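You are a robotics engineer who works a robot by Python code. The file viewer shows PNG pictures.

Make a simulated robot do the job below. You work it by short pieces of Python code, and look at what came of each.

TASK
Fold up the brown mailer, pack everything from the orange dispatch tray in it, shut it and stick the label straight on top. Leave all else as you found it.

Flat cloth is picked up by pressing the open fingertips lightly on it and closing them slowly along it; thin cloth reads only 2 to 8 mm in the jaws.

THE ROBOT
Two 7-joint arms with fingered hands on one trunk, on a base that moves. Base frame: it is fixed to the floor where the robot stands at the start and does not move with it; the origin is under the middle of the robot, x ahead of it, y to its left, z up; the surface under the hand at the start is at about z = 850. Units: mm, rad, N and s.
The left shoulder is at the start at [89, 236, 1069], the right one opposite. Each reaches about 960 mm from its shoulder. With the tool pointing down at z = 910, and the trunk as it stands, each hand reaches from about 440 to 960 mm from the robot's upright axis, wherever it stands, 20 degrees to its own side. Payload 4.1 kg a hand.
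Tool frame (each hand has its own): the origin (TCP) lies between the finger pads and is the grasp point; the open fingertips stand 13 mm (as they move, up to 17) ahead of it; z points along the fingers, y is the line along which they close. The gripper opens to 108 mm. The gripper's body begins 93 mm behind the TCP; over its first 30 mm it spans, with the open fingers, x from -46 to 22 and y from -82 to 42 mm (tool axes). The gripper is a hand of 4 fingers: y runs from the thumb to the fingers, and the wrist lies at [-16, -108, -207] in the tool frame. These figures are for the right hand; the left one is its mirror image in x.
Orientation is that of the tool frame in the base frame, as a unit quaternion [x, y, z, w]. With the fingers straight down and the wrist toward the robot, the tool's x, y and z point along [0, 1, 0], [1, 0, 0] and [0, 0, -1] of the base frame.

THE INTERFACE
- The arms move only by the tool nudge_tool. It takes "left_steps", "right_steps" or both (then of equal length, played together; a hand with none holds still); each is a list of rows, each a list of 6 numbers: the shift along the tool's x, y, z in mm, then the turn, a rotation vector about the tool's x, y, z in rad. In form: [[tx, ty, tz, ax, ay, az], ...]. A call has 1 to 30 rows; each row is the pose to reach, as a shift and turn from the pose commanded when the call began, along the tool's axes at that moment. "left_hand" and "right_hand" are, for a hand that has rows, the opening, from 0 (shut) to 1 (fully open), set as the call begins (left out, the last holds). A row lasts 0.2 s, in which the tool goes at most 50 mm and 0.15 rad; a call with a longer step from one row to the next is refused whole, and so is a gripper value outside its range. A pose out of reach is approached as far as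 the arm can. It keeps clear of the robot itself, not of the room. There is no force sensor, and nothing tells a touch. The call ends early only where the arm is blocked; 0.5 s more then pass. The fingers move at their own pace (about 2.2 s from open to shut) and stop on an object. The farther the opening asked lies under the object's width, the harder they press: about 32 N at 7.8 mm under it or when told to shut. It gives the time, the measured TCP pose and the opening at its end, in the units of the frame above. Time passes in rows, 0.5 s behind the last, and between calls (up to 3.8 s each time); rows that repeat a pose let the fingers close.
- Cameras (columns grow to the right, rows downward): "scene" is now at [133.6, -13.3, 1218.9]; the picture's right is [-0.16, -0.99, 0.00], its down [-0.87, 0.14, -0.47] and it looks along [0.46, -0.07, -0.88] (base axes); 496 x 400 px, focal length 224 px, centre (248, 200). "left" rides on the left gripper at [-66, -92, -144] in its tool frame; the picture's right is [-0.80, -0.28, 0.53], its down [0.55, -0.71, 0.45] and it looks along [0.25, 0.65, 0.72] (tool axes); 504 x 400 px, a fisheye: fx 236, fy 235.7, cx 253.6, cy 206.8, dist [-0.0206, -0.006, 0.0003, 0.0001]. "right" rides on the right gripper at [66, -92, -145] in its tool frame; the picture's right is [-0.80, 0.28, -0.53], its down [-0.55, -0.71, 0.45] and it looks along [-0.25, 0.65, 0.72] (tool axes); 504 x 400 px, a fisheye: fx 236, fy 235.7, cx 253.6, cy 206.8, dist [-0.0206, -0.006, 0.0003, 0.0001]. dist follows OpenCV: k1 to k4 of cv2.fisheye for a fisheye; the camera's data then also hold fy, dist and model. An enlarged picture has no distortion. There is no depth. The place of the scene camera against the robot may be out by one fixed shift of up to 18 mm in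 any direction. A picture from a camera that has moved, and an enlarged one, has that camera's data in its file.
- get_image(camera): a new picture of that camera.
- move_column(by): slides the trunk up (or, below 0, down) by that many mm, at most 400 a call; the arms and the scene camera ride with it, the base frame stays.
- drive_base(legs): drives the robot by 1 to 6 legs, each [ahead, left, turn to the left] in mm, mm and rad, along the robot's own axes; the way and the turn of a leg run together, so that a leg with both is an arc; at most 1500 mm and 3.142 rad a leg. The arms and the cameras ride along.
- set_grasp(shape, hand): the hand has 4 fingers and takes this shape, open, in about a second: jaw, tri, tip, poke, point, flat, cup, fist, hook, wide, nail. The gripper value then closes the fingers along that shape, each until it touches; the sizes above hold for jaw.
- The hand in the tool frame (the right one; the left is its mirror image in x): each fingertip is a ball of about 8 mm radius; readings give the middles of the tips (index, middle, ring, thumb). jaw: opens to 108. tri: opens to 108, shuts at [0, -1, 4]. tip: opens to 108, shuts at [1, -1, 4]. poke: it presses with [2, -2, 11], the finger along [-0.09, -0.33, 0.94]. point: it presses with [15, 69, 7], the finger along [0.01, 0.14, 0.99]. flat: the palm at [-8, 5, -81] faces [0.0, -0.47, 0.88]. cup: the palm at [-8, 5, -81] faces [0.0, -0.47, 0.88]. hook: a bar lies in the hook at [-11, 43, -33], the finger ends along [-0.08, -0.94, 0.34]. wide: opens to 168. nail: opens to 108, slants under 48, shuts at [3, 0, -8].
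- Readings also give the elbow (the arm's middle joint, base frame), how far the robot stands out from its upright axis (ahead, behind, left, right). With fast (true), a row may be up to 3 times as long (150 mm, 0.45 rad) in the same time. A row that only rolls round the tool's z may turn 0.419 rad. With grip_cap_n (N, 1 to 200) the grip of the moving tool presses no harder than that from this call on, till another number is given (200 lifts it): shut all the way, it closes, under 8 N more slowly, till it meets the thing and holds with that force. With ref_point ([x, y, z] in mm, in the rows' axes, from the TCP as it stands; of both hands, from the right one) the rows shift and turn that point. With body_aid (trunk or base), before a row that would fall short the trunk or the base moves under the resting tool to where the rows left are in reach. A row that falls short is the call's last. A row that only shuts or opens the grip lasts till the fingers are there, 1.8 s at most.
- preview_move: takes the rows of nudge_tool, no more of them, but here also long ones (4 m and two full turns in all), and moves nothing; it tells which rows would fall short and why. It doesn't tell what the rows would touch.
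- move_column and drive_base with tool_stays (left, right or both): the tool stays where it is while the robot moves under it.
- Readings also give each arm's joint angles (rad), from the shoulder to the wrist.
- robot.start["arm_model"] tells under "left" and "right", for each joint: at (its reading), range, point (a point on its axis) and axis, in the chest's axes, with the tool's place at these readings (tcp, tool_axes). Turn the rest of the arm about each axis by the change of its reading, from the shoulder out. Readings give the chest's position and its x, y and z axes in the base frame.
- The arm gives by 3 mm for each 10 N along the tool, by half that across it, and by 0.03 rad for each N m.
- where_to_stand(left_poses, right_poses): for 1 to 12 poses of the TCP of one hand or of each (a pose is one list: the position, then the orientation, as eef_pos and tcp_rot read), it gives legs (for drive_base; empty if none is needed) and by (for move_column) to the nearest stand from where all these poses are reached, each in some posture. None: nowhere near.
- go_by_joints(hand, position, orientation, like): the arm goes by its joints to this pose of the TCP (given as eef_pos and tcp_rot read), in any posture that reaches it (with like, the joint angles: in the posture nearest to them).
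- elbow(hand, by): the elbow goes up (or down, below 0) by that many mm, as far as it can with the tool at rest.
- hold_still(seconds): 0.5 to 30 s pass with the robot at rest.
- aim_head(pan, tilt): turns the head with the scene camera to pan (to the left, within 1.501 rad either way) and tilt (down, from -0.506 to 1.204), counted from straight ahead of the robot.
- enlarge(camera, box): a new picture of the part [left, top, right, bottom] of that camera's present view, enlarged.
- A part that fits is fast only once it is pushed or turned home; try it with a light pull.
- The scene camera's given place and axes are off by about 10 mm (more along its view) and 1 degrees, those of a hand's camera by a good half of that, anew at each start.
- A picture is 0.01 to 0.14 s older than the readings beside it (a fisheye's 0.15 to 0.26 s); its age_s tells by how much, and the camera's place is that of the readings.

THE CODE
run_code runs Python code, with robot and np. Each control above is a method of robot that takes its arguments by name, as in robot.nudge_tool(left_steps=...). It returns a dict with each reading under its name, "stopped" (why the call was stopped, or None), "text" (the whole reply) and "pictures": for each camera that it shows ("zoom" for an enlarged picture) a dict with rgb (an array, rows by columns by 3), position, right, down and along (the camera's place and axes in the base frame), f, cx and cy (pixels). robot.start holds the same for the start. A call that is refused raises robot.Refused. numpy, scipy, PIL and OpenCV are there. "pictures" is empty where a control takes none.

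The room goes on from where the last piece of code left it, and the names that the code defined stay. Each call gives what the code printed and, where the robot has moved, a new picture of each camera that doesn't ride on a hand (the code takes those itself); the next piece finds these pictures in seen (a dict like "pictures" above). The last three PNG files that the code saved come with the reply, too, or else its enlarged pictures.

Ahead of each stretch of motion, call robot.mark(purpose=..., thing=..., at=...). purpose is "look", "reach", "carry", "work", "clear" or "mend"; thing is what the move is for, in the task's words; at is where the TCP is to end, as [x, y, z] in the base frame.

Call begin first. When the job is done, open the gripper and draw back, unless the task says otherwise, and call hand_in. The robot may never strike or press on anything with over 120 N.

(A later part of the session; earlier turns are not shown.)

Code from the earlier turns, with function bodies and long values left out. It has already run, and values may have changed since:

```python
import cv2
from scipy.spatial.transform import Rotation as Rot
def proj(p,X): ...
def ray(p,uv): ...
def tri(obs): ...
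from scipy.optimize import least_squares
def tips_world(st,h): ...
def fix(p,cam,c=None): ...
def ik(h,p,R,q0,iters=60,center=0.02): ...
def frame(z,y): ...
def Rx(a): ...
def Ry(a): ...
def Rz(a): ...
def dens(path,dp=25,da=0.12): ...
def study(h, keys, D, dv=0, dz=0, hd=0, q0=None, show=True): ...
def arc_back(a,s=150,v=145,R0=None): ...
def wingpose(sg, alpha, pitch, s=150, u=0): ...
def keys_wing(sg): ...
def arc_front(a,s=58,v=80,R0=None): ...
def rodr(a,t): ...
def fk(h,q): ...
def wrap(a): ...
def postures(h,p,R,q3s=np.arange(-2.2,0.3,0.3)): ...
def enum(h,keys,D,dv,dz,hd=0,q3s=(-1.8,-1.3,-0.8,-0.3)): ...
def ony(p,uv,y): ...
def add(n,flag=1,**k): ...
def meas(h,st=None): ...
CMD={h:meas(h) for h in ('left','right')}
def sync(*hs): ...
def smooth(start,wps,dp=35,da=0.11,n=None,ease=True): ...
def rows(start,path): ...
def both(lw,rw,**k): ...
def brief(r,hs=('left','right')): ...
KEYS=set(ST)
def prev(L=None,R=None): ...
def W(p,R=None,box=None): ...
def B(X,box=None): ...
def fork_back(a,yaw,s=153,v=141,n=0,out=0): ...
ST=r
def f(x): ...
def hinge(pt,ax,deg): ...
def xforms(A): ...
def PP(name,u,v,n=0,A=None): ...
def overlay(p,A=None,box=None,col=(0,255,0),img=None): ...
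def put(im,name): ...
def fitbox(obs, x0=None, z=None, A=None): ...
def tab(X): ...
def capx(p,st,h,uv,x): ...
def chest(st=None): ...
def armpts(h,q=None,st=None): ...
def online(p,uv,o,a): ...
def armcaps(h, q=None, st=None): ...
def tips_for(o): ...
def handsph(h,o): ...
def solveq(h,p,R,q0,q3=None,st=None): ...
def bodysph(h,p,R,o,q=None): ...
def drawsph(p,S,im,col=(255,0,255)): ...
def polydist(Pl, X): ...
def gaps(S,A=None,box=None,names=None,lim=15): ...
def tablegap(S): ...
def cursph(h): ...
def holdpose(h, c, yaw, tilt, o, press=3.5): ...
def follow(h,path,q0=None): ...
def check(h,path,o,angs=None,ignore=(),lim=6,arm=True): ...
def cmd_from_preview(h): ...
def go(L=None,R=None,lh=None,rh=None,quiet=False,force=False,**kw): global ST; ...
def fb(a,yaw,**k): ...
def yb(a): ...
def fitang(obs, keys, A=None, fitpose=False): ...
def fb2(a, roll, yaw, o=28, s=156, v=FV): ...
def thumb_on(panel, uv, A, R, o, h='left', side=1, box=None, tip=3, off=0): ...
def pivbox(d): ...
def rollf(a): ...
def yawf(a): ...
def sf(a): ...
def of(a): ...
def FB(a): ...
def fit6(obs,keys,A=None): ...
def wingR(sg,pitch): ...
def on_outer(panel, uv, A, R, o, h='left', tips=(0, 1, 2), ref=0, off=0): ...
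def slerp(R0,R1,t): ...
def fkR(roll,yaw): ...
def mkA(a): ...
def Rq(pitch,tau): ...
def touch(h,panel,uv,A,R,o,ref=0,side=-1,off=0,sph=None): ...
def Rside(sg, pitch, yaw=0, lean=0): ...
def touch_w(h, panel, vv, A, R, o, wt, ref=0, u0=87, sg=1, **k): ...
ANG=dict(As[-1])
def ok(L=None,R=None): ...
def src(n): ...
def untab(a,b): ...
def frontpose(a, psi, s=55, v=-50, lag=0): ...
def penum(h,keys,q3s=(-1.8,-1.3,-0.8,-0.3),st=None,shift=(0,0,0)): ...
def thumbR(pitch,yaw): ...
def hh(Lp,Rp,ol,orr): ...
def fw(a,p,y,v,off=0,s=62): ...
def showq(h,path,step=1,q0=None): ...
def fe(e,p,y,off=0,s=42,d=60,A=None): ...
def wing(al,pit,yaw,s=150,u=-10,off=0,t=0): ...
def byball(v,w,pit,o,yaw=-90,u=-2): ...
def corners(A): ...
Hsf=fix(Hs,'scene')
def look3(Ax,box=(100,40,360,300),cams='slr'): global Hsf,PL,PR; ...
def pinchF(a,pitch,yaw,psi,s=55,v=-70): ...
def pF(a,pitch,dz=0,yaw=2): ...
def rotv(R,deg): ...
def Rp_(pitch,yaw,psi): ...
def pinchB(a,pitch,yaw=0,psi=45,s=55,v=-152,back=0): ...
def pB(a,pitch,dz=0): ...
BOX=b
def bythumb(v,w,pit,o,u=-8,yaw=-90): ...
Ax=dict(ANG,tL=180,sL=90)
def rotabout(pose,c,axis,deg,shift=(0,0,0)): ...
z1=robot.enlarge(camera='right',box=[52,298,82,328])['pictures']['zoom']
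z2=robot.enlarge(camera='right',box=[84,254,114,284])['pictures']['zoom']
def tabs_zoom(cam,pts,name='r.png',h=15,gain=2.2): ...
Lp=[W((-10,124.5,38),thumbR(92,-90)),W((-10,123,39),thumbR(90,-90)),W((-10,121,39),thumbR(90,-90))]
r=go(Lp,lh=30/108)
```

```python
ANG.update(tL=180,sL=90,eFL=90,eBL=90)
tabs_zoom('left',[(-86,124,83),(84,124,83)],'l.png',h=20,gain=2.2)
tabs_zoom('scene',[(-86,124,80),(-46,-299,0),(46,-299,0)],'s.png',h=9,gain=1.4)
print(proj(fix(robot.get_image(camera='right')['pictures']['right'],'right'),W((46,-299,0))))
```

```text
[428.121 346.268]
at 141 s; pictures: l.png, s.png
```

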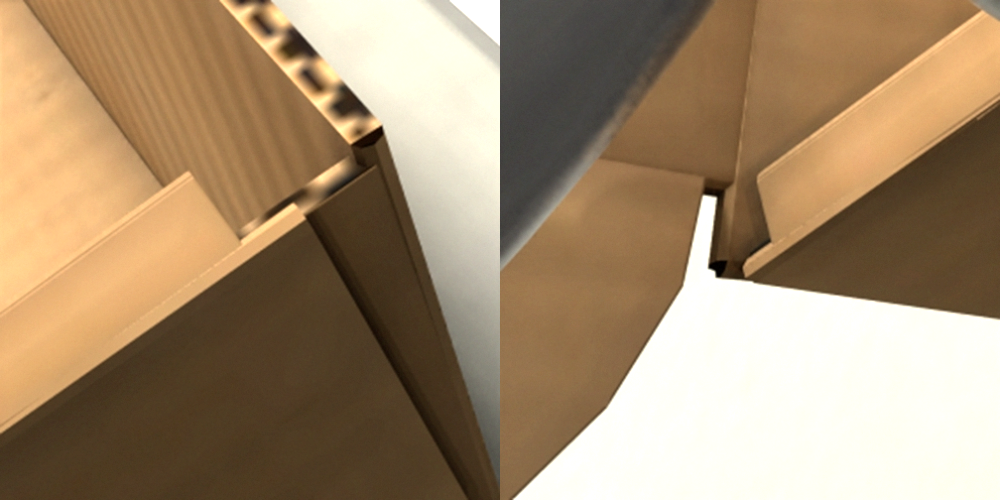

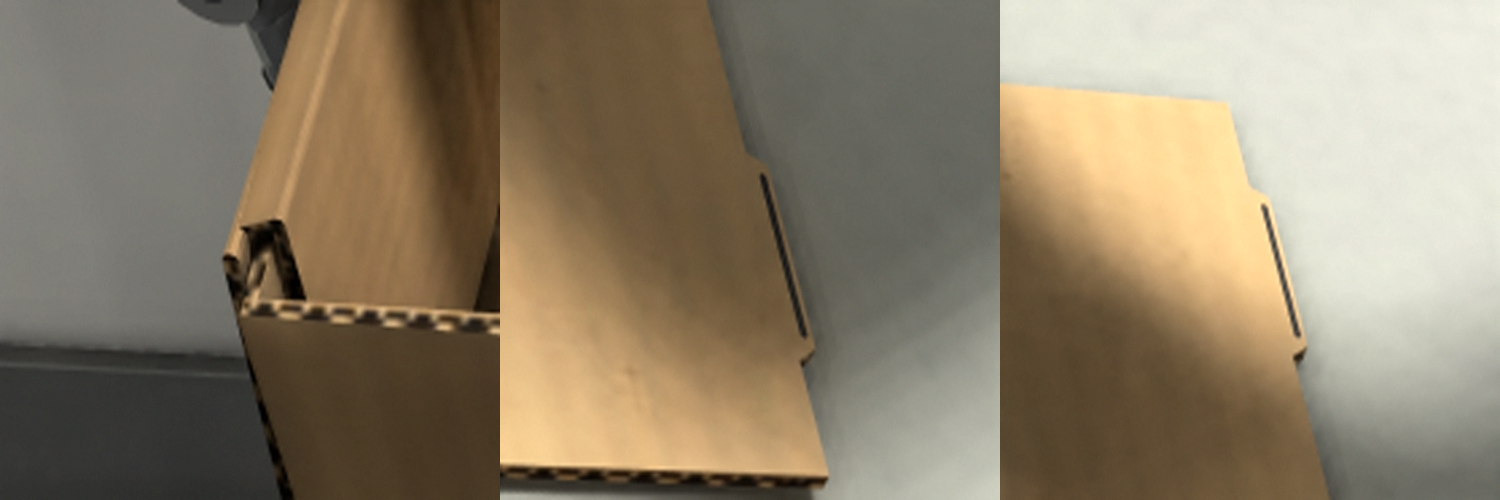

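```python
def zm(cam,X,h=12):
    P=fix(robot.get_image(camera=cam)['pictures'][cam],cam); u,v=proj(P,X); u=int(np.clip(u,h*1.24,P['rgb'].shape[1]-h*1.24)); v=int(np.clip(v,h,400-h))
    z=robot.enlarge(camera=cam,box=[int(u-h*1.24),v-h,int(u+h*1.24),v+h])['pictures']['zoom']
    A0=np.stack([P[k] for k in ('right','down','along')],1); P0=robot.get_image(camera=cam)['pictures'][cam]; A1=np.stack([P0[k] for k in ('right','down','along')],1)
    Q=A0@np.linalg.inv(A1); q=dict(z); q['position']=P['position']
    for k in ('right','down','along'): q[k]=Q@z[k]
    return q
def up(p,k=2,gain=1):
    q=dict(p); q['rgb']=np.clip(cv2.resize(p['rgb'],None,fx=k,fy=k,interpolation=cv2.INTER_CUBIC)*float(gain),0,255).astype(np.uint8)
    for kk in ('f','cx','cy'): q[kk]=p[kk]*k
    if 'fy' in p: q['fy']=p['fy']*k
    return q
Za=up(zm('scene',W((-86,123,82)),6),2,1.6); Zb=up(zm('left',W((-86,123,82)),16),2,2.2); Zc=up(zm('right',W((-84,122,82)),10),2,2.2)
put(Za['rgb'],'s.png'); put(Zb['rgb'],'l.png'); put(Zc['rgb'],'r.png')
```

```text
at 141 s; pictures: s.png, l.png, r.png
```

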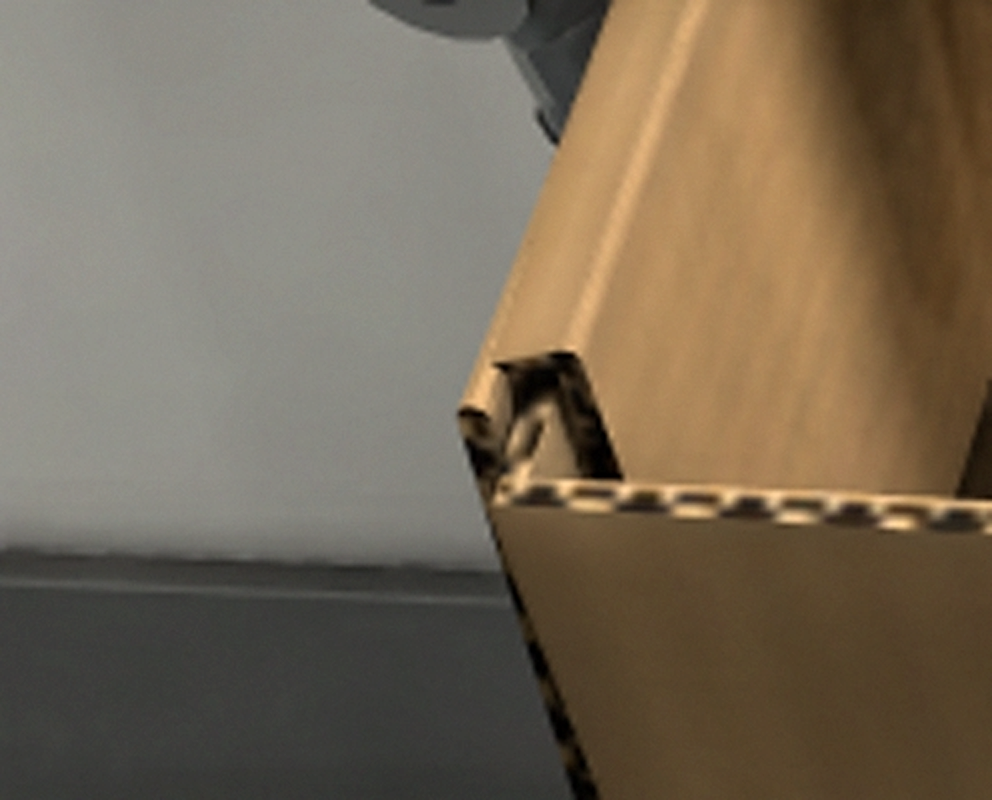

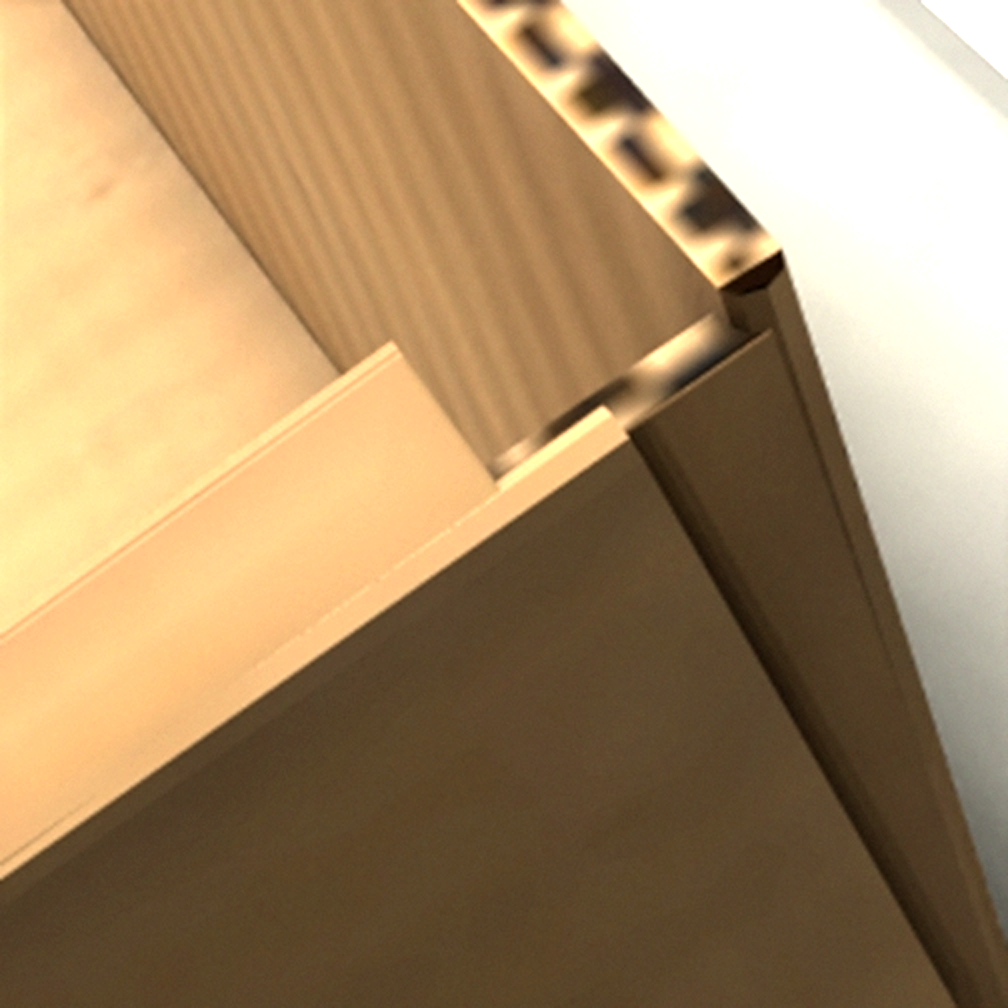

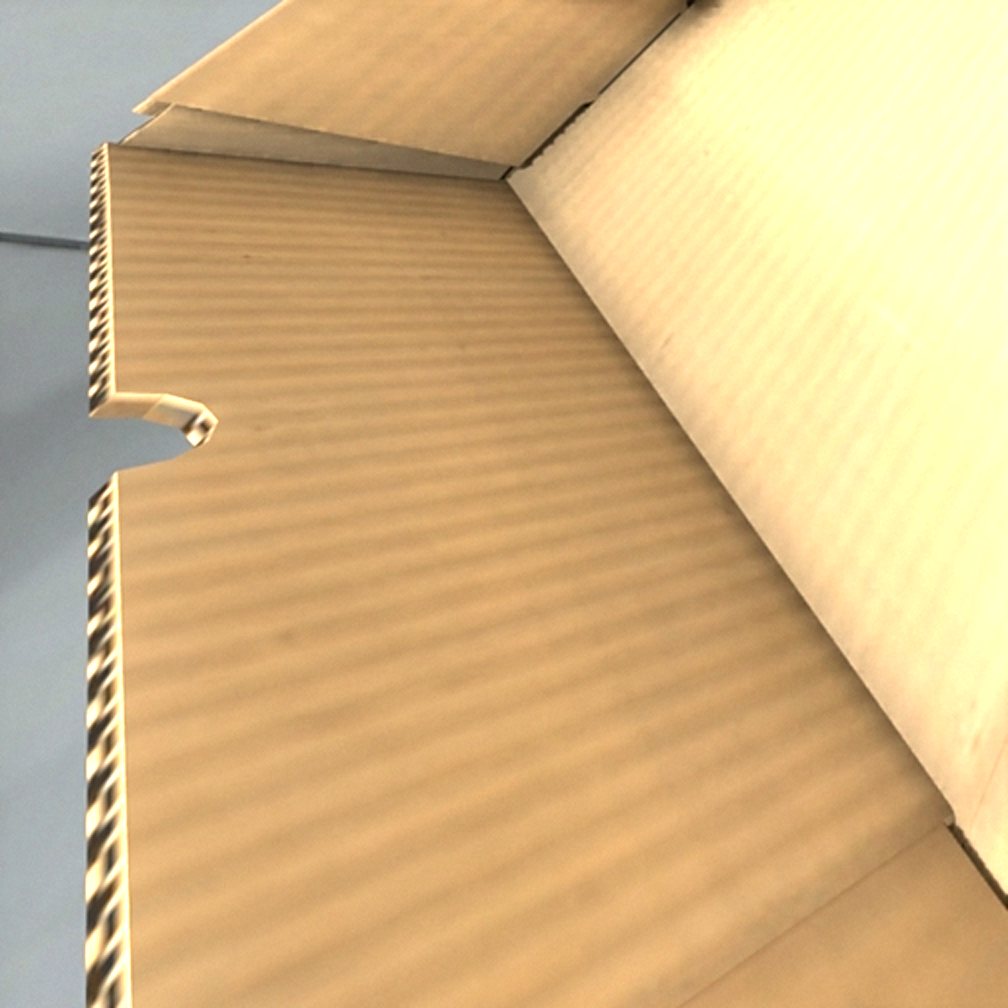

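```python
for nm,a,b_ in (('spine outer',(497,363),(497,487)),('spine inner',(572,351),(393,343)),('side top',(462,409),(629,434)),('front top',(492,503),(782,253))):
    X,e=tri([(Za,a),(Zb,b_)]); print(nm,B(X).round(2),np.round(e,2))
# same, on the plane u=-84 from the scene camera only
def onplane(p,uv,ax,val):
    o=B(p['position']); d=ray(p,uv)@Rz(BOX[1]); return o+d*(val-o[ax])/d[ax]
print([onplane(Za,a,0,-84).round(2) for a in ((497,363),(572,351),(590,478),(622,480))])
```

```text
spine outer [-85.7  125.18  86.3 ] [0.44 0.44]
spine inner [-85.82 118.96  88.46] [0.28 0.28]
side top [-90.11 126.57  86.18] [0.36 0.36]
front top [-97.72 122.51  84.85] [0.35 0.35]
[array([-84.  , 125.67,  84.89]), array([-84.  , 119.63,  86.71]), array([-84.  , 121.2 ,  72.26]), array([-84.  , 118.75,  72.24])]
at 141 s; pictures: none, as the robot has not moved
```

```python
R9=thumbR(90,-90); tp=np.array(ST['left_fingertips']); print(tp)
vt=119.8+tp[:3,1].mean()-0.5
Lw=[W((-10,122,72),R9),W((-10,126,101),R9),W((-10,vt-2,106),R9),W((-10,vt,99),R9)]
Lp=smooth(CMD['left'],Lw,dp=26)+[W((-10,vt,93),R9),W((-10,vt,87),R9)]
print(len(Lp),ok(Lp)); qs=check('left',Lp[:-3],30,lim=10)
robot.mark(purpose='work',thing='top of the left double wall (press the tabs home)',at=[float(x) for x in Lp[-1][0]])
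go(Lp)
print([B(t).round(1) for t in tips_world(ST,'left')])
tabs_zoom('right',[(-46,121,0),(46,121,0),(0,122,88)])
Za=up(zm('scene',W((-86,123,82)),6),2,1.6); put(Za['rgb'],'s.png')
```

```text
[[ -8.5  22.8   4.5]
 [  9.6  23.1   4.5]
 [ 27.6  22.5  -0.1]
 [  1.4 -22.8   3.1]]
7 OK
left 4 rows; tight: {'eFL': (8.4, 36, 0), 'sL': (5.4, 36, 0), 'pL': (8.9, 36, 2)} | q end [ 0.91  0.96 -0.59  1.94  1.75 -1.42 -0.56] elbow y 582.0 594.0
t 142.5 chest z 1157.0
left tcp [344.5 267.7 949.2] dev [ 0.6 -1.   9.2] rot dev [-0.014  0.     0.002] open 30.0 q [ 0.86  0.94 -0.54  1.94  1.73 -1.43 -0.58] elb [ 115.  596. 1052.]
right tcp [421.4 -28.7 901.8] dev [-0.  -0.6  2. ] rot dev [ 0.007 -0.005  0.001] open 0.8 q [ 1.    1.09 -1.29  1.6  -1.24  0.17 -2.58] elb [  73. -424. 1095.]
[array([-18.4, 118.4,  91.4]), array([  0.5, 121.9,  94.2]), array([ 18.3, 118.7,  96.6]), array([ -7.9, 163.9,  92.8])]
at 142 s; pictures: scene, r.png, s.png
```

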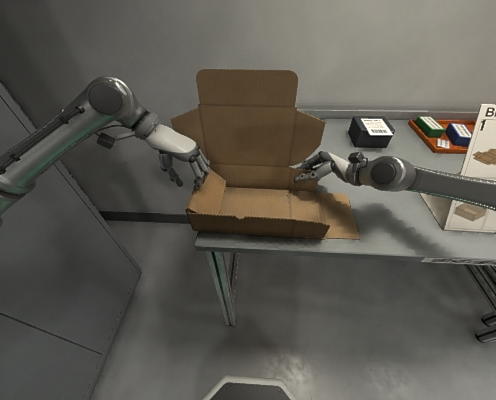

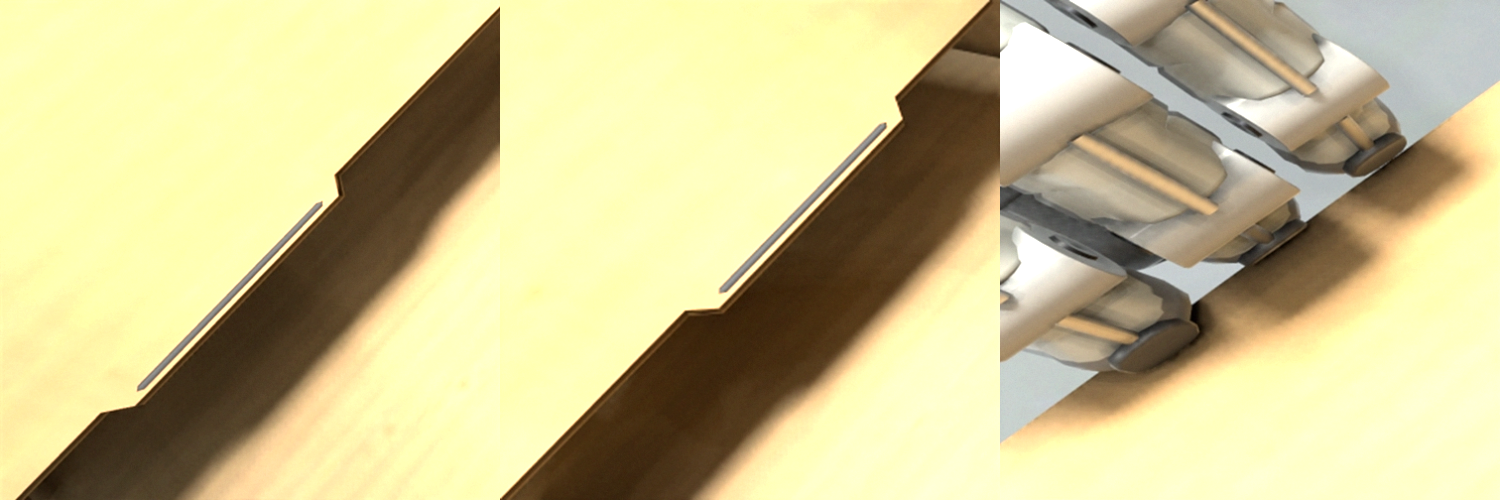

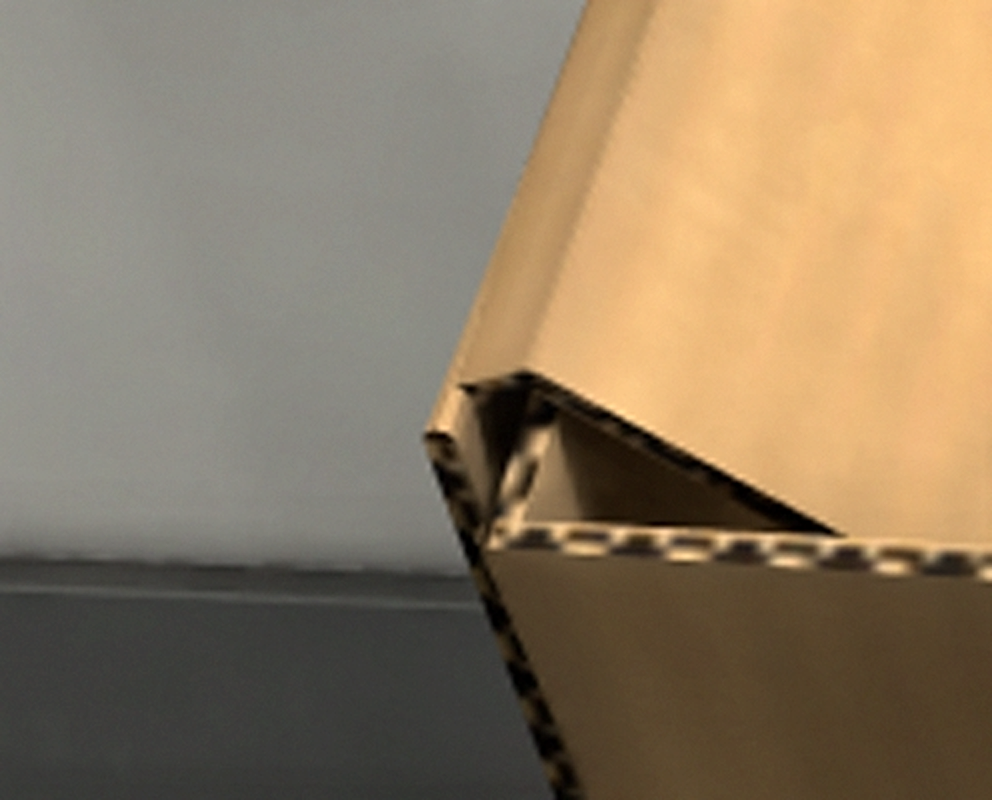

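```python
ANG.update(tL=135,sL=89)
print(B(meas('right')[0]),ST['right_joint angles'])
def byballR(u,v,w,pit,o,yaw=90,ref=1):
    R=thumbR(pit,yaw); return W(np.array([u,v,w])-R@tips_for(o)[ref],R)
for pit,yaw in ((70,90),(70,70),(85,90)):
    print(pit,yaw); penum('right',[byballR(-52,121,96,pit,30,yaw)],q3s=(-1.8,-1.3,-0.8,-0.3))
mr,Rr=meas('right')
for pit,yaw in ((70,75),):
    tgt=byballR(-52,121,104,pit,30,yaw)
    Rw=[(mr-Rr[:,2]*60,Rr),W((20,-170,125),Rp_(80,25,40)),W((-45,-20,125),thumbR(70,65)),tgt]
    Rp=smooth((mr,Rr),Rw,dp=38,da=0.13); print(len(Rp),ok(None,Rp)); qs=showq('right',Rp,2)
```

```text
[  86.878 -149.545   48.8  ] [0.995, 1.087, -1.29, 1.595, -1.243, 0.168, -2.581]
70 90
[289. 229. 945.] wr [ 294.   56. 1103.]
     [ 1.6  0.7 -1.8  1.8 -0.5  0.1  2. ] 0.72 [ 2.7 -0.1 -1.2] 0.19 elb [ 198. -250. 1209.]
     [ 1.2  0.6 -1.3  1.8 -1.6  0.5  2.9] 0.13 [ 1.5 -0.5 -0.3] 0.72 elb [ 181. -262. 1073.]
     [ 0.9  0.3 -0.8  1.8 -1.9  1.   2.8] 0.17 [ 1.2 -1.  -0.3] 0.70 elb [ 133. -190.  936.]
     [ 0.7 -0.2 -0.3  1.8 -2.3  1.6  2.6] 0.18 [ 0.8 -1.6 -0.6] 0.18 elb [ 56. -20. 875.]
70 70
[282. 234. 945.] wr [ 228.   70. 1103.]
     [ 1.6  0.7 -1.8  2.  -3.   0.4 -1.6] -0.09 [ 0.2 -0.4  1.5] 0.51 elb [ 198. -250. 1209.]
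     [ 1.2  0.6 -1.3  2.  -2.5  0.7 -2.5] 0.41 [ 0.7 -0.7  0.7] 0.52 elb [ 176. -261. 1056.]
     [ 0.8  0.2 -0.8  2.  -2.4  1.2 -3. ] 0.03 [ 0.7 -1.2  0.2] 0.54 elb [ 104. -169.  898.]
     [ 0.5 -0.5 -0.3  2.  -2.8  1.7  2.7] -0.05 [ 0.3 -1.7 -0.5] -0.05 elb [-12.  51. 865.]
85 90
[289. 229. 951.] wr [ 297.  102. 1148.]
     [ 1.7  0.6 -1.8  1.7 -1.1  0.4  2.7] 0.26 [ 2.  -0.4 -0.4] 0.77 elb [ 205. -208. 1246.]
     [ 1.3  0.5 -1.3  1.7 -1.7  0.8  3. ] -0.01 [ 1.5 -0.8 -0.1] 0.79 elb [ 202. -220. 1107.]
     [ 1.   0.2 -0.8  1.7 -2.   1.3  2.9] 0.06 [ 1.1 -1.3 -0.2] 0.62 elb [ 159. -148.  967.]
     [ 0.8 -0.3 -0.3  1.7 -2.5  1.9  2.6] 0.11 [ 0.7 -1.9 -0.5] 0.11 elb [ 77.  12. 908.]
17 right hand would fall short: row 9, 10, 11 (row 9: joint 7 at its end (1 is at the shoulder); short by 16.0 mm and 0.105 rad; another posture of the arm reaches the last pose; with body_aid the robot looks for a place from which t
0 [ 0.8   1.03 -0.94  1.56 -1.43  0.39 -2.54] 0.0 [  48. -424. 1046.]
2 [ 0.64  0.97 -0.55  1.61 -1.52  0.71 -2.64] 0.0 [  23. -424. 1007.]
4 [ 0.61  0.89 -0.39  1.67 -1.55  0.93 -2.82] 0.0 [  26. -408.  983.]
6 [ 0.65  0.88 -0.42  1.73 -1.57  0.98 -2.97] 0.0 [  37. -402.  987.]
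8 [ 0.8   0.99 -0.66  1.82 -1.57  0.82 -2.97] 9.2 [  57. -416. 1043.]
10 [ 1.25  1.12 -1.27  1.91 -1.57  0.45 -2.97] 1.9 [  95. -411. 1173.]
12 [ 1.75  0.97 -1.78  1.94 -1.9   0.18 -2.56] 0.0 [ 142. -328. 1294.]
14 [ 1.82  0.78 -1.82  1.86 -2.    0.14 -2.42] 0.0 [ 175. -257. 1304.]
16 [ 1.86  0.63 -1.85  1.77 -2.05  0.08 -2.32] 0.0 [ 191. -200. 1306.]
at 142 s; pictures: scene
```

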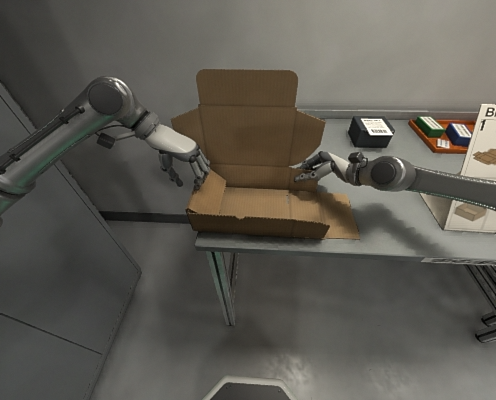

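```python
Lp=[bythumb(v,w,p,30,u=u) for v,w,p,u in ((163,90,84,-8),(156,80,78,-3),(146,70,76,6),(139,56,77,15),(139,39,80,22),(139,24,82,24))]
Lp=dens([CMD['left']]+Lp,45,0.149)[1:]
print(len(Lp),ok(Lp)); print(gaps(bodysph('left',*Lp[-1],30,follow('left',Lp)[-1][0]),dict(ANG,tL=160),lim=20))
robot.mark(purpose='mend',thing='left inner wall of the brown mailer (sprang open; close it again)',at=[float(x) for x in Lp[-1][0]])
go(Lp,quiet=True)
print([B(t).round(1) for t in tips_world(ST,'left')])
Lp=[W((22,122,22),thumbR(82,-90)),W((22,124,22),thumbR(80,-90)),W((22,125,22.5),thumbR(77,-90)),W((22,125,23),thumbR(76,-90))]
go(Lp,lh=0)
print([B(t).round(1) for t in tips_world(ST,'left')])
tabs_zoom('right',[(-46,121,0),(46,121,0),(0,122,88)])
look3(dict(ANG,tL=180,sL=90),cams='s')
```

```text
6 OK
{'base': (17.3, 36), 'eBL': (4.2, 36), 'fL': (9.8, 59), 'sL': (0.8, 36), 'pL': (18.9, 43), 'tL': (-2.4, 0)}
[array([12.9, 94.8, 29.9]), array([30.8, 93.7, 28.3]), array([49.5, 95.6, 33.4]), array([ 22.9, 142.4,  23.9])]
t 145.6 chest z 1155.5
left tcp [374.4 251.  876.5] dev [-0.3  1.5  0.5] rot dev [ 0.004  0.004 -0.003] open 15.7 q [ 0.74  0.84 -0.52  1.74  1.79 -1.31 -0.85] elb [105. 579. 996.]
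right tcp [423.5 -29.9 899.8] dev [ 2.1 -1.8  0. ] rot dev [ 0.002 -0.006  0.001] open 1.5 q [ 1.    1.09 -1.29  1.6  -1.24  0.17 -2.58] elb [  74. -426. 1098.]
[array([ 13.7, 113. ,  23. ]), array([ 31.6, 111.6,  23.5]), array([ 49. , 111.6,  27. ]), array([ 20.1, 135.8,  21.3])]
at 146 s; pictures: scene, r.png, s.png
```

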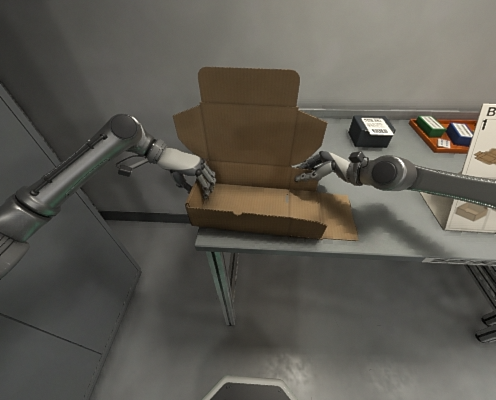

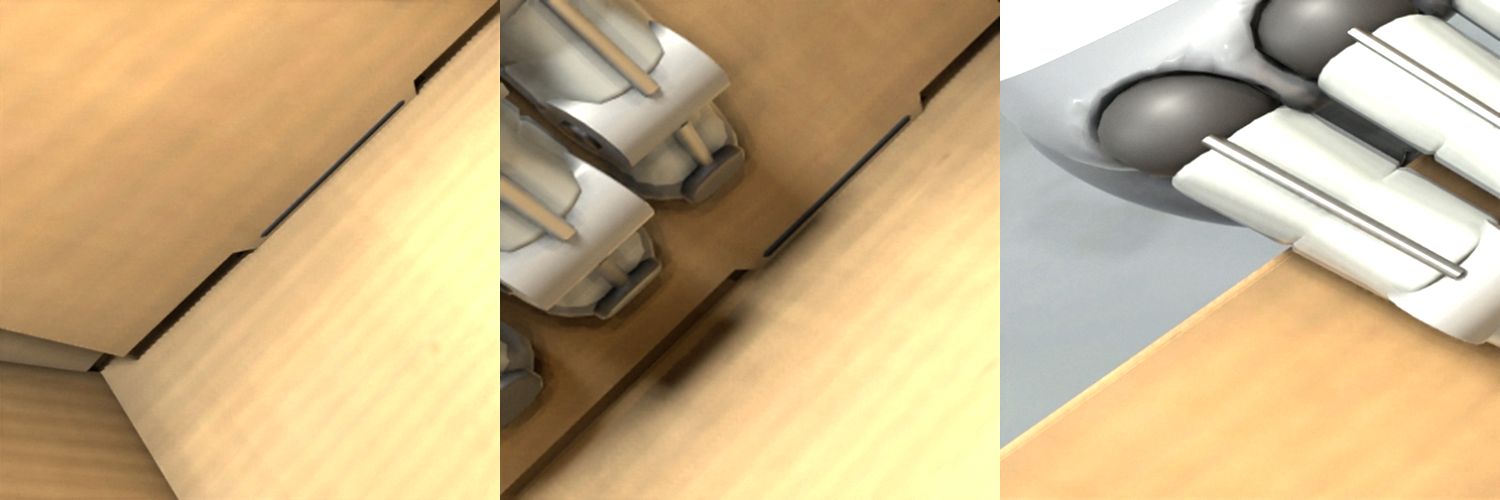

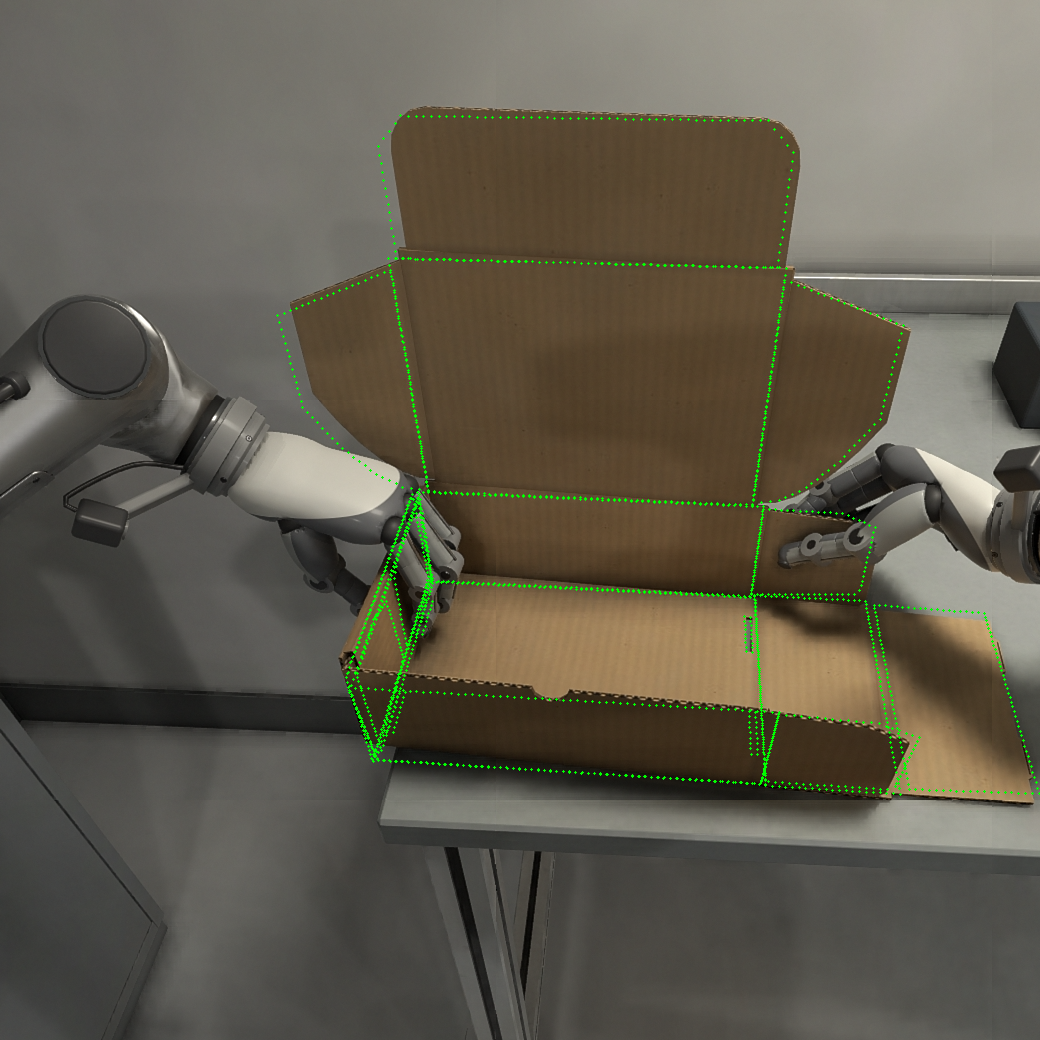

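```python
obs=[(Hsf,'lid',(339,117),(398,248)),(Hsf,'lid',(339,-117),(795,268)),(Hsf,'tR',(-81,-299),(1033,802)),(Hsf,'tR',(81,-299),(990,619)),(Hsf,'base',(64,-121.7),(749,618)),(Hsf,'base',(-87,125),(374,742)),(Hsf,'front',(-169,125),(346,668)),(Hsf,'eFR',(-151.5,-207.5),(909,741)),(Hsf,'fL',(306.5,190.5),(290,302)),(Hsf,'fR',(306.5,-190.5),(910,329))]
A,b=fit6(obs,['back','front'],ANG)
A,b=fitang(obs,['back','front'],ANG,fitpose=True); ANG.update({k:float(A[k]) for k in A}); BOX=b
print([B(t).round(1) for t in tips_world(ST,'left')],B(CMD['left'][0]))
c=B(CMD['left'][0])
Lp=[W((c[0],c[1]-0.5,22),thumbR(82,-89)),W((c[0],c[1]-0.5,21.5),thumbR(89,-89)),W((c[0],c[1],22),thumbR(83,-89)),W((c[0],c[1]+1,22.5),thumbR(77,-89)),W((c[0],c[1]+1.5,23),thumbR(73,-89))]
go(Lp)
print([B(t).round(1) for t in tips_world(ST,'left')])
tabs_zoom('right',[(-46,121,0),(46,121,0),(0,122,88)])
```

```text
{'back': 85.2, 'front': 85.4} xy [352.5 127. ] yaw -6.6 dz,pitch,roll [ 1.  -0.2  0.2] res [ 1.  0. -1. -0. -1.  1. -1.  1.  1. -3. -0.  0. -1.  0.  1. -1. -0.  1.  1. -0.]
{'back': np.float64(85.1), 'front': np.float64(85.1)} [353.  126.9 853. ] -6.69 res [ 2.  2. -2. -0. -1.  1. -1.  2.  1. -2.  0.  0. -1.  0.  0. -1.  1.  2. -0. -1.]
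[array([ -0.5, 111.9,  23. ]), array([ 17.5, 111.4,  23.5]), array([ 34.8, 112.3,  27. ]), array([  4.7, 135. ,  21.3])] [  7.203 124.306  23.   ]
t 147.8 chest z 1155.6
left tcp [373.8 253.8 876.1] dev [-1.   2.8  0.1] rot dev [ 0.001 -0.     0.002] open 15.3 q [ 0.73  0.83 -0.48  1.71  1.84 -1.32 -0.92] elb [103. 575. 988.]
right tcp [422.  -28.4 899.1] dev [ 0.6 -0.3 -0.7] rot dev [ 0.004 -0.002  0.002] open 1.5 q [ 1.    1.09 -1.3   1.6  -1.25  0.17 -2.57] elb [  72. -421. 1099.]
[array([ -1.6, 116.7,  23.3]), array([ 15.7, 115.8,  25.5]), array([ 33.2, 115.4,  28.9]), array([  4.1, 137.6,  20.4])]
at 148 s; pictures: scene, r.png
```

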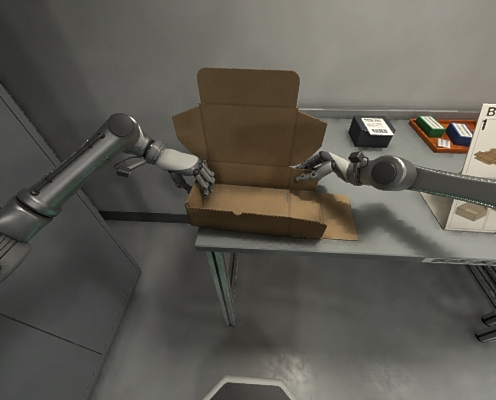

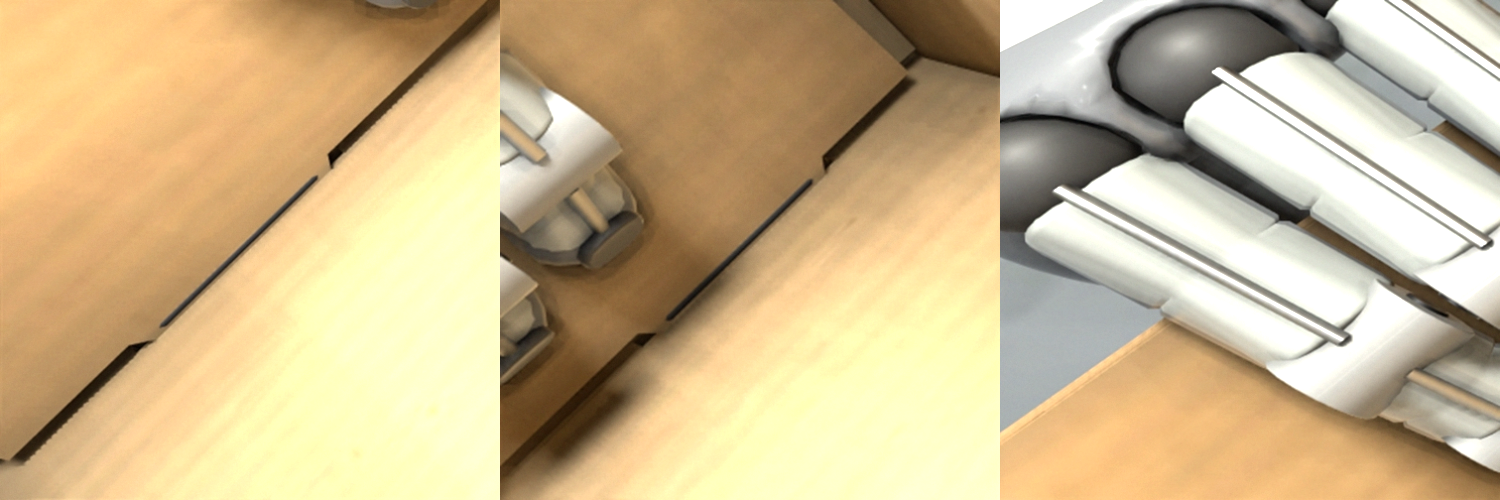

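```python
c=B(meas('left')[0]); vv=126.2
Lp=[W((c[0],vv,27),thumbR(80,-89)),W((c[0],vv-0.5,33),thumbR(88,-89)),W((c[0],vv-1,37),thumbR(95,-89))]
go(Lp,lh=24/108,quiet=True)
Lp=[Lp[-1]]*2+[W((c[0],vv-0.5,37.5),thumbR(88,-89)),W((c[0],vv,38),thumbR(81,-89)),W((c[0],vv+0.5,38.5),thumbR(74,-89))]
go(Lp,lh=0)
print([B(t).round(1) for t in tips_world(ST,'left')])
tabs_zoom('right',[(-46,121,0),(46,121,0),(0,122,88)])
look3(dict(ANG,tL=180,sL=90),cams='s')
```

```text
t 151.4 chest z 1158.4
left tcp [374.  254.2 893. ] dev [0.4 2.2 1.5] rot dev [-0.    -0.004 -0.001] open 5.2 q [ 0.75  0.85 -0.5   1.73  1.85 -1.32 -0.89] elb [ 107.  578. 1005.]
right tcp [422.8 -28.5 899.1] dev [ 1.4 -0.4 -0.7] rot dev [ 0.004 -0.002  0.002] open 1.2 q [ 1.    1.09 -1.3   1.6  -1.24  0.17 -2.58] elb [  72. -422. 1100.]
[array([ -2.7, 118.3,  38.8]), array([ 14.5, 118.1,  38.4]), array([ 32.9, 117.5,  42.4]), array([  4.9, 137.5,  36.9])]
at 151 s; pictures: scene, r.png, s.png
```

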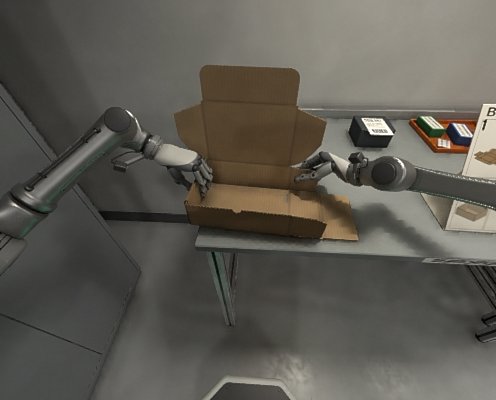

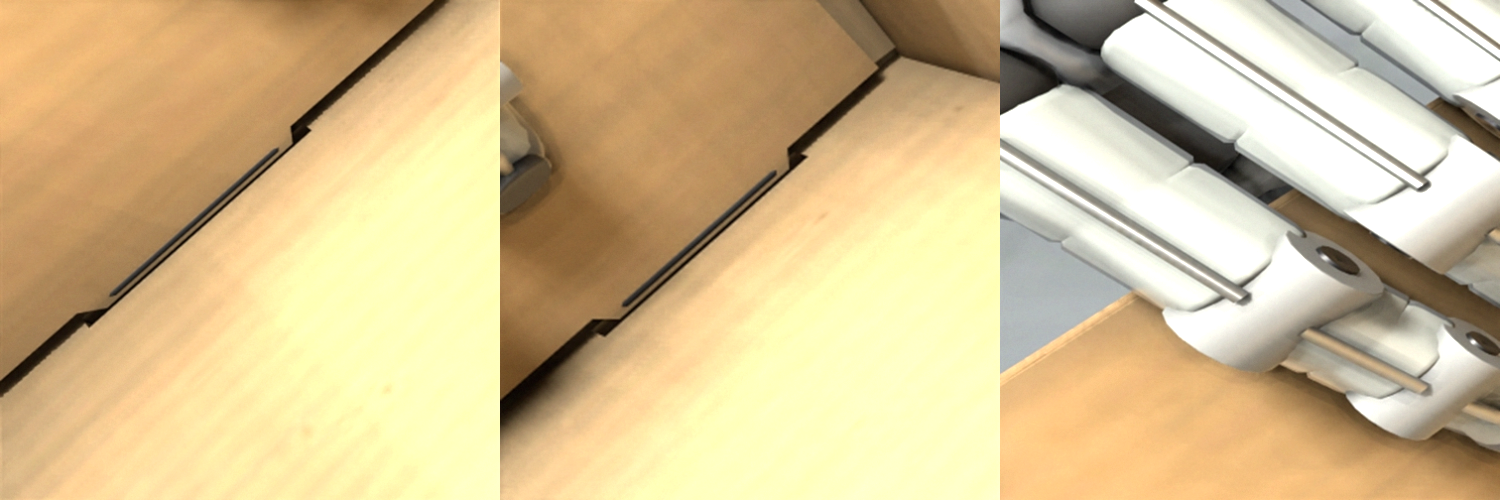

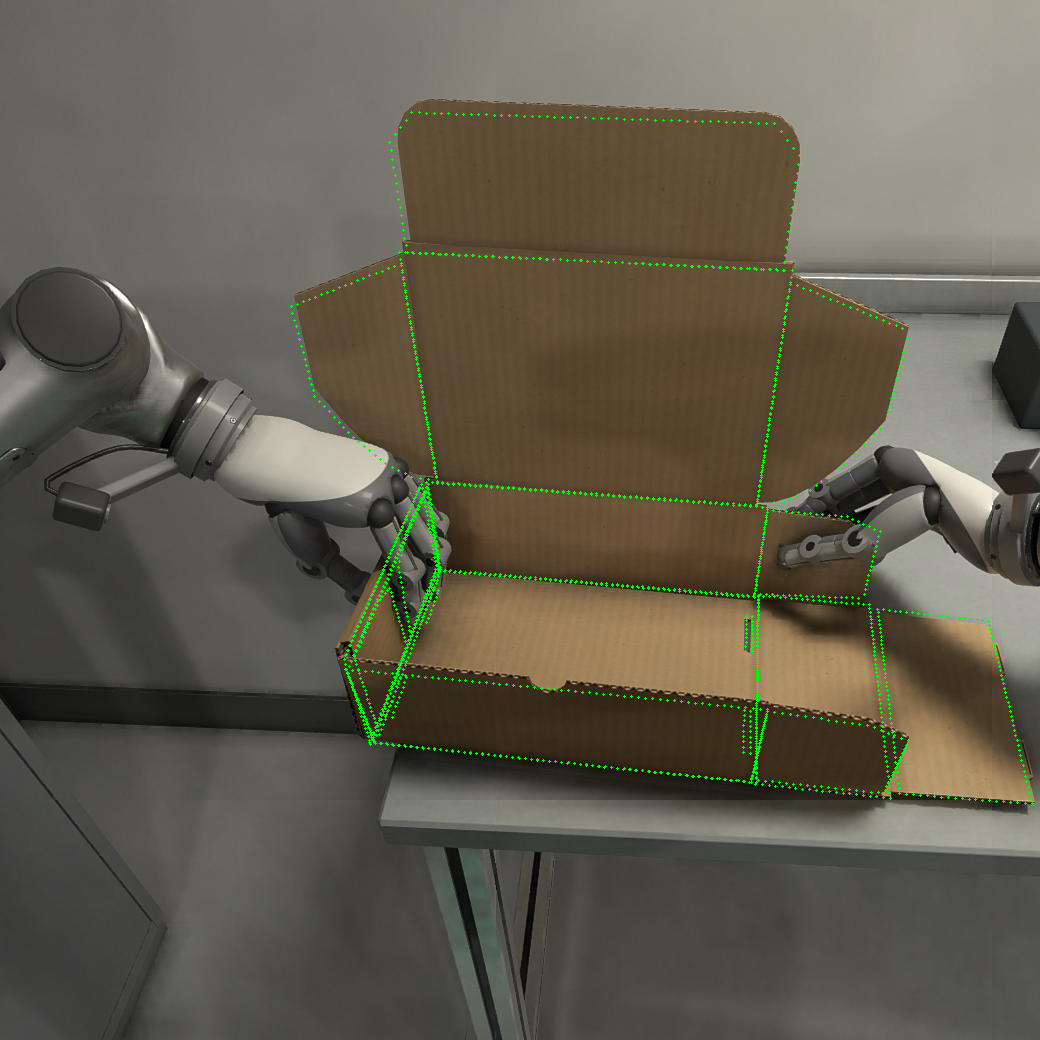

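```python
ANG.update(tL=180,sL=90)
obs=[(Hsf,'lid',(339,117),(403,240)),(Hsf,'lid',(339,-117),(794,263)),(Hsf,'tR',(-81,-299),(1033,802)),(Hsf,'tR',(81,-299),(990,619)),(Hsf,'base',(64,-121.7),(749,618)),(Hsf,'base',(-87,125),(370,737)),(Hsf,'front',(-169,125),(345,658)),(Hsf,'eFR',(-151.5,-207.5),(908,738)),(Hsf,'fL',(306.5,190.5),(295,295)),(Hsf,'fR',(306.5,-190.5),(909,326))]
A,b=fit6(obs,['back','front'],ANG); BOX=b; print(tab(BOX[0]))
vb=Rz(BOX[1])@np.array([0,1,0.]); shift=-vb*35
BOXn=[BOX[0]+shift,BOX[1]]
mr,Rr=meas('right')
Rw=[(mr-Rr[:,2]*45,Rr),(mr-Rr[:,2]*92+W((-12,0,0))-W((0,0,0)),Rr),W((10,-215,135),Rp_(86,8,48))]
Rp=[CMD['right']]*2+smooth((mr,Rr),Rw,dp=36,da=0.13)
c=B(CMD['left'][0]); l1=W((c[0],c[1],c[2]-4.5),thumbR(80,-89))
Lp=[CMD['left']]*3+smooth(CMD['left'],[l1,(l1[0]+shift,l1[1])],n=len(Rp)-3)
print(len(Rp),ok(Lp,Rp)); qs=check('right',Rp[3:],30,lim=15)
def jpath(h,q0,q1,n=20):
    out=[]
    for t in np.linspace(0,1,n):
        q=np.array(q0)*(1-t)+np.array(q1)*t; p,R,_,_=armpts(h,q); out.append((p,R,q))
    return out
def ikw(h,pose,q0):
    c,A_=chest(); q,ep,er,_=ik(h,A_.T@(pose[0]-c),A_.T@pose[1],q0); return q
_B=BOX; BOX=BOXn
mid=byballR(-55,45,135,72,30,88); q1=ikw('right',mid,[1.2,0.7,-1.3,1.8,1.5,-0.5,-0.3]); print(q1.round(2))
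for p,R,q in jpath('right',qs[-1][0],q1,9): print(B(p).round(),gaps(bodysph('right',p,R,30,q),lim=40))
BOX=_B
```

```text
{'back': 84.5, 'front': 86.1} xy [353.2 127.8] yaw -7.0 dz,pitch,roll [4.2 0.8 0.3] res [ 0.  2.  0. -0. -1.  1. -1.  3.  0. -3.  1.  0. -2.  1.  0. -2. -0.  0.  2. -1.]
[ 135.8 -112.3]
8 OK
right 5 rows; tight: {'eBR': (6.5, 12, 0)} | q end [ 0.6   1.21 -0.57  1.89 -1.6   0.62 -2.36] elbow y -473.0 -431.0
[ 1.3   0.95 -1.25  2.19  1.44 -0.56  0.08]
[  10. -180.  135.] {'fR': (28.1, 6)}
[ -15. -114.  234.] {}
[-12. -86. 322.] {}
[ 18. -76. 374.] {}
[ 58. -64. 377.] {'tuck': (33.8, 2)}
[ 83. -40. 336.] {'tuck': (6.3, 37)}
[ 73.  -9. 266.] {'lid': (6.1, 36), 'tuck': (-1.2, 36)}
[ 21.  16. 191.] {}
[-66.  23. 132.] {}
at 151 s; pictures: scene
```

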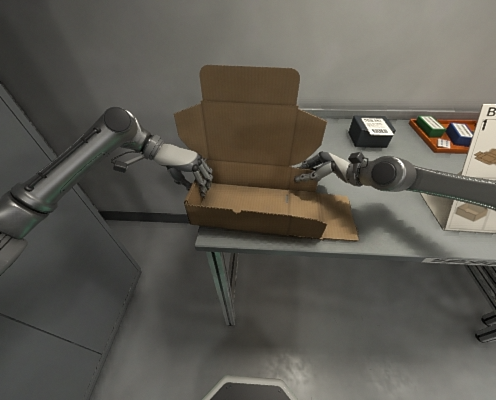

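```python
def straight(h,X,q3,q5,q6,q7):
    q=np.array([1.1,1.0,q3,1.8,q5,q6,q7],float)
    def f(x):
        qq=q.copy(); qq[[0,1,3]]=x; return armpts(h,qq)[0]-X
    s=least_squares(f,q[[0,1,3]]); q[[0,1,3]]=s.x; p,R,_,_=armpts(h,q); return p,R,q
ps,Rs_,qs0=straight('right',W((0,-215,135)),-1.3,-1.25,0.08,-2.6)
print(qs0.round(2),(Rz(-BOX[1])@Rs_).round(2),np.degrees(Rot.from_matrix(Rs_@Rr.T).magnitude()))
BOX=BOXn
for pit,q3 in ((72,-1.55),(62,-1.4),(62,-1.55)):
    mid=byballR(-55,55,135,pit,30,88); c,Ac=chest(); o=postures('right',Ac.T@(mid[0]-c),Ac.T@mid[1],[q3]); q1=[x[0] for x in o if x[0][5]<0][0]; print(pit,q1.round(2))
    for p,R,q in jpath('right',qs0,q1,7): print('  ',B(p).round(),gaps(bodysph('right',p,R,30,q),lim=40))
BOX=_B
```

```text
[ 1.01  1.45 -1.3   1.97 -1.25  0.08 -2.6 ] [[-0.23  0.97  0.  ]
 [ 0.63  0.14  0.76]
 [ 0.74  0.17 -0.65]] 8.74194655158239
72 [ 1.42  0.93 -1.55  1.98  1.79 -0.32 -0.34]
   [  -0. -180.  135.] {}
   [  31. -130.  211.] {'lid': (27.4, 2), 'fR': (8.0, 6)}
   [  85. -111.  247.] {'lid': (-4.3, 14), 'tuck': (11.5, 0), 'fR': (-10.0, 9)}
   [ 130. -100.  225.] {'lid': (-8.8, 18), 'tuck': (17.1, 39), 'fR': (-8.8, 8)}
   [135. -78. 160.] {'lid': (-10.3, 28), 'fR': (-15.1, 44)}
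   [ 83. -42.  90.] {'back': (-3.7, 36), 'lid': (-9.4, 36), 'fR': (21.9, 43)}
   [-12.  -0.  52.] {'base': (33.4, 36)}
62 [ 1.21  0.94 -1.4   2.    1.87 -0.25 -0.54]
   [  -0. -180.  135.] {}
   [  28. -133.  205.] {'lid': (31.4, 2), 'fR': (10.7, 6)}
   [  79. -118.  236.] {'lid': (-5.7, 0), 'tuck': (17.3, 36), 'fR': (-9.8, 8)}
   [ 123. -109.  209.] {'lid': (-9.5, 25), 'tuck': (25.8, 38), 'fR': (-12.9, 43)}
   [126. -87. 140.] {'back': (28.7, 4), 'lid': (-9.7, 26), 'fR': (-12.1, 43)}
   [ 72. -45.  70.] {'back': (-1.3, 36), 'lid': (2.9, 24), 'eBR': (33.8, 43), 'fR': (27.8, 43)}
   [-26.   6.  35.] {'base': (13.3, 36), 'front': (21.6, 62), 'eFR': (18.7, 62)}
62 [ 1.33  0.97 -1.55  2.    2.24 -0.16 -0.87]
   [  -0. -180.  135.] {}
   [  28. -134.  203.] {'lid': (31.9, 2), 'fR': (10.4, 6)}
   [  80. -119.  230.] {'lid': (-5.3, 0), 'tuck': (16.3, 36), 'fR': (-10.8, 8)}
   [ 123. -111.  198.] {'lid': (-8.4, 16), 'tuck': (34.3, 38), 'fR': (-15.7, 43)}
   [122. -90. 125.] {'back': (14.0, 2), 'lid': (-10.2, 14), 'fR': (-13.1, 43)}
   [ 63. -53.  53.] {'base': (39.1, 36), 'back': (6.5, 36), 'lid': (13.7, 24), 'eFR': (39.4, 62), 'eBR': (33.7, 40), 'fR': (32.6, 40)}
   [-38.  -8.  22.] {'base': (-0.0, 36), 'front': (23.6, 63), 'eFR': (11.1, 62)}
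at 151 s; pictures: none, as the robot has not moved
```

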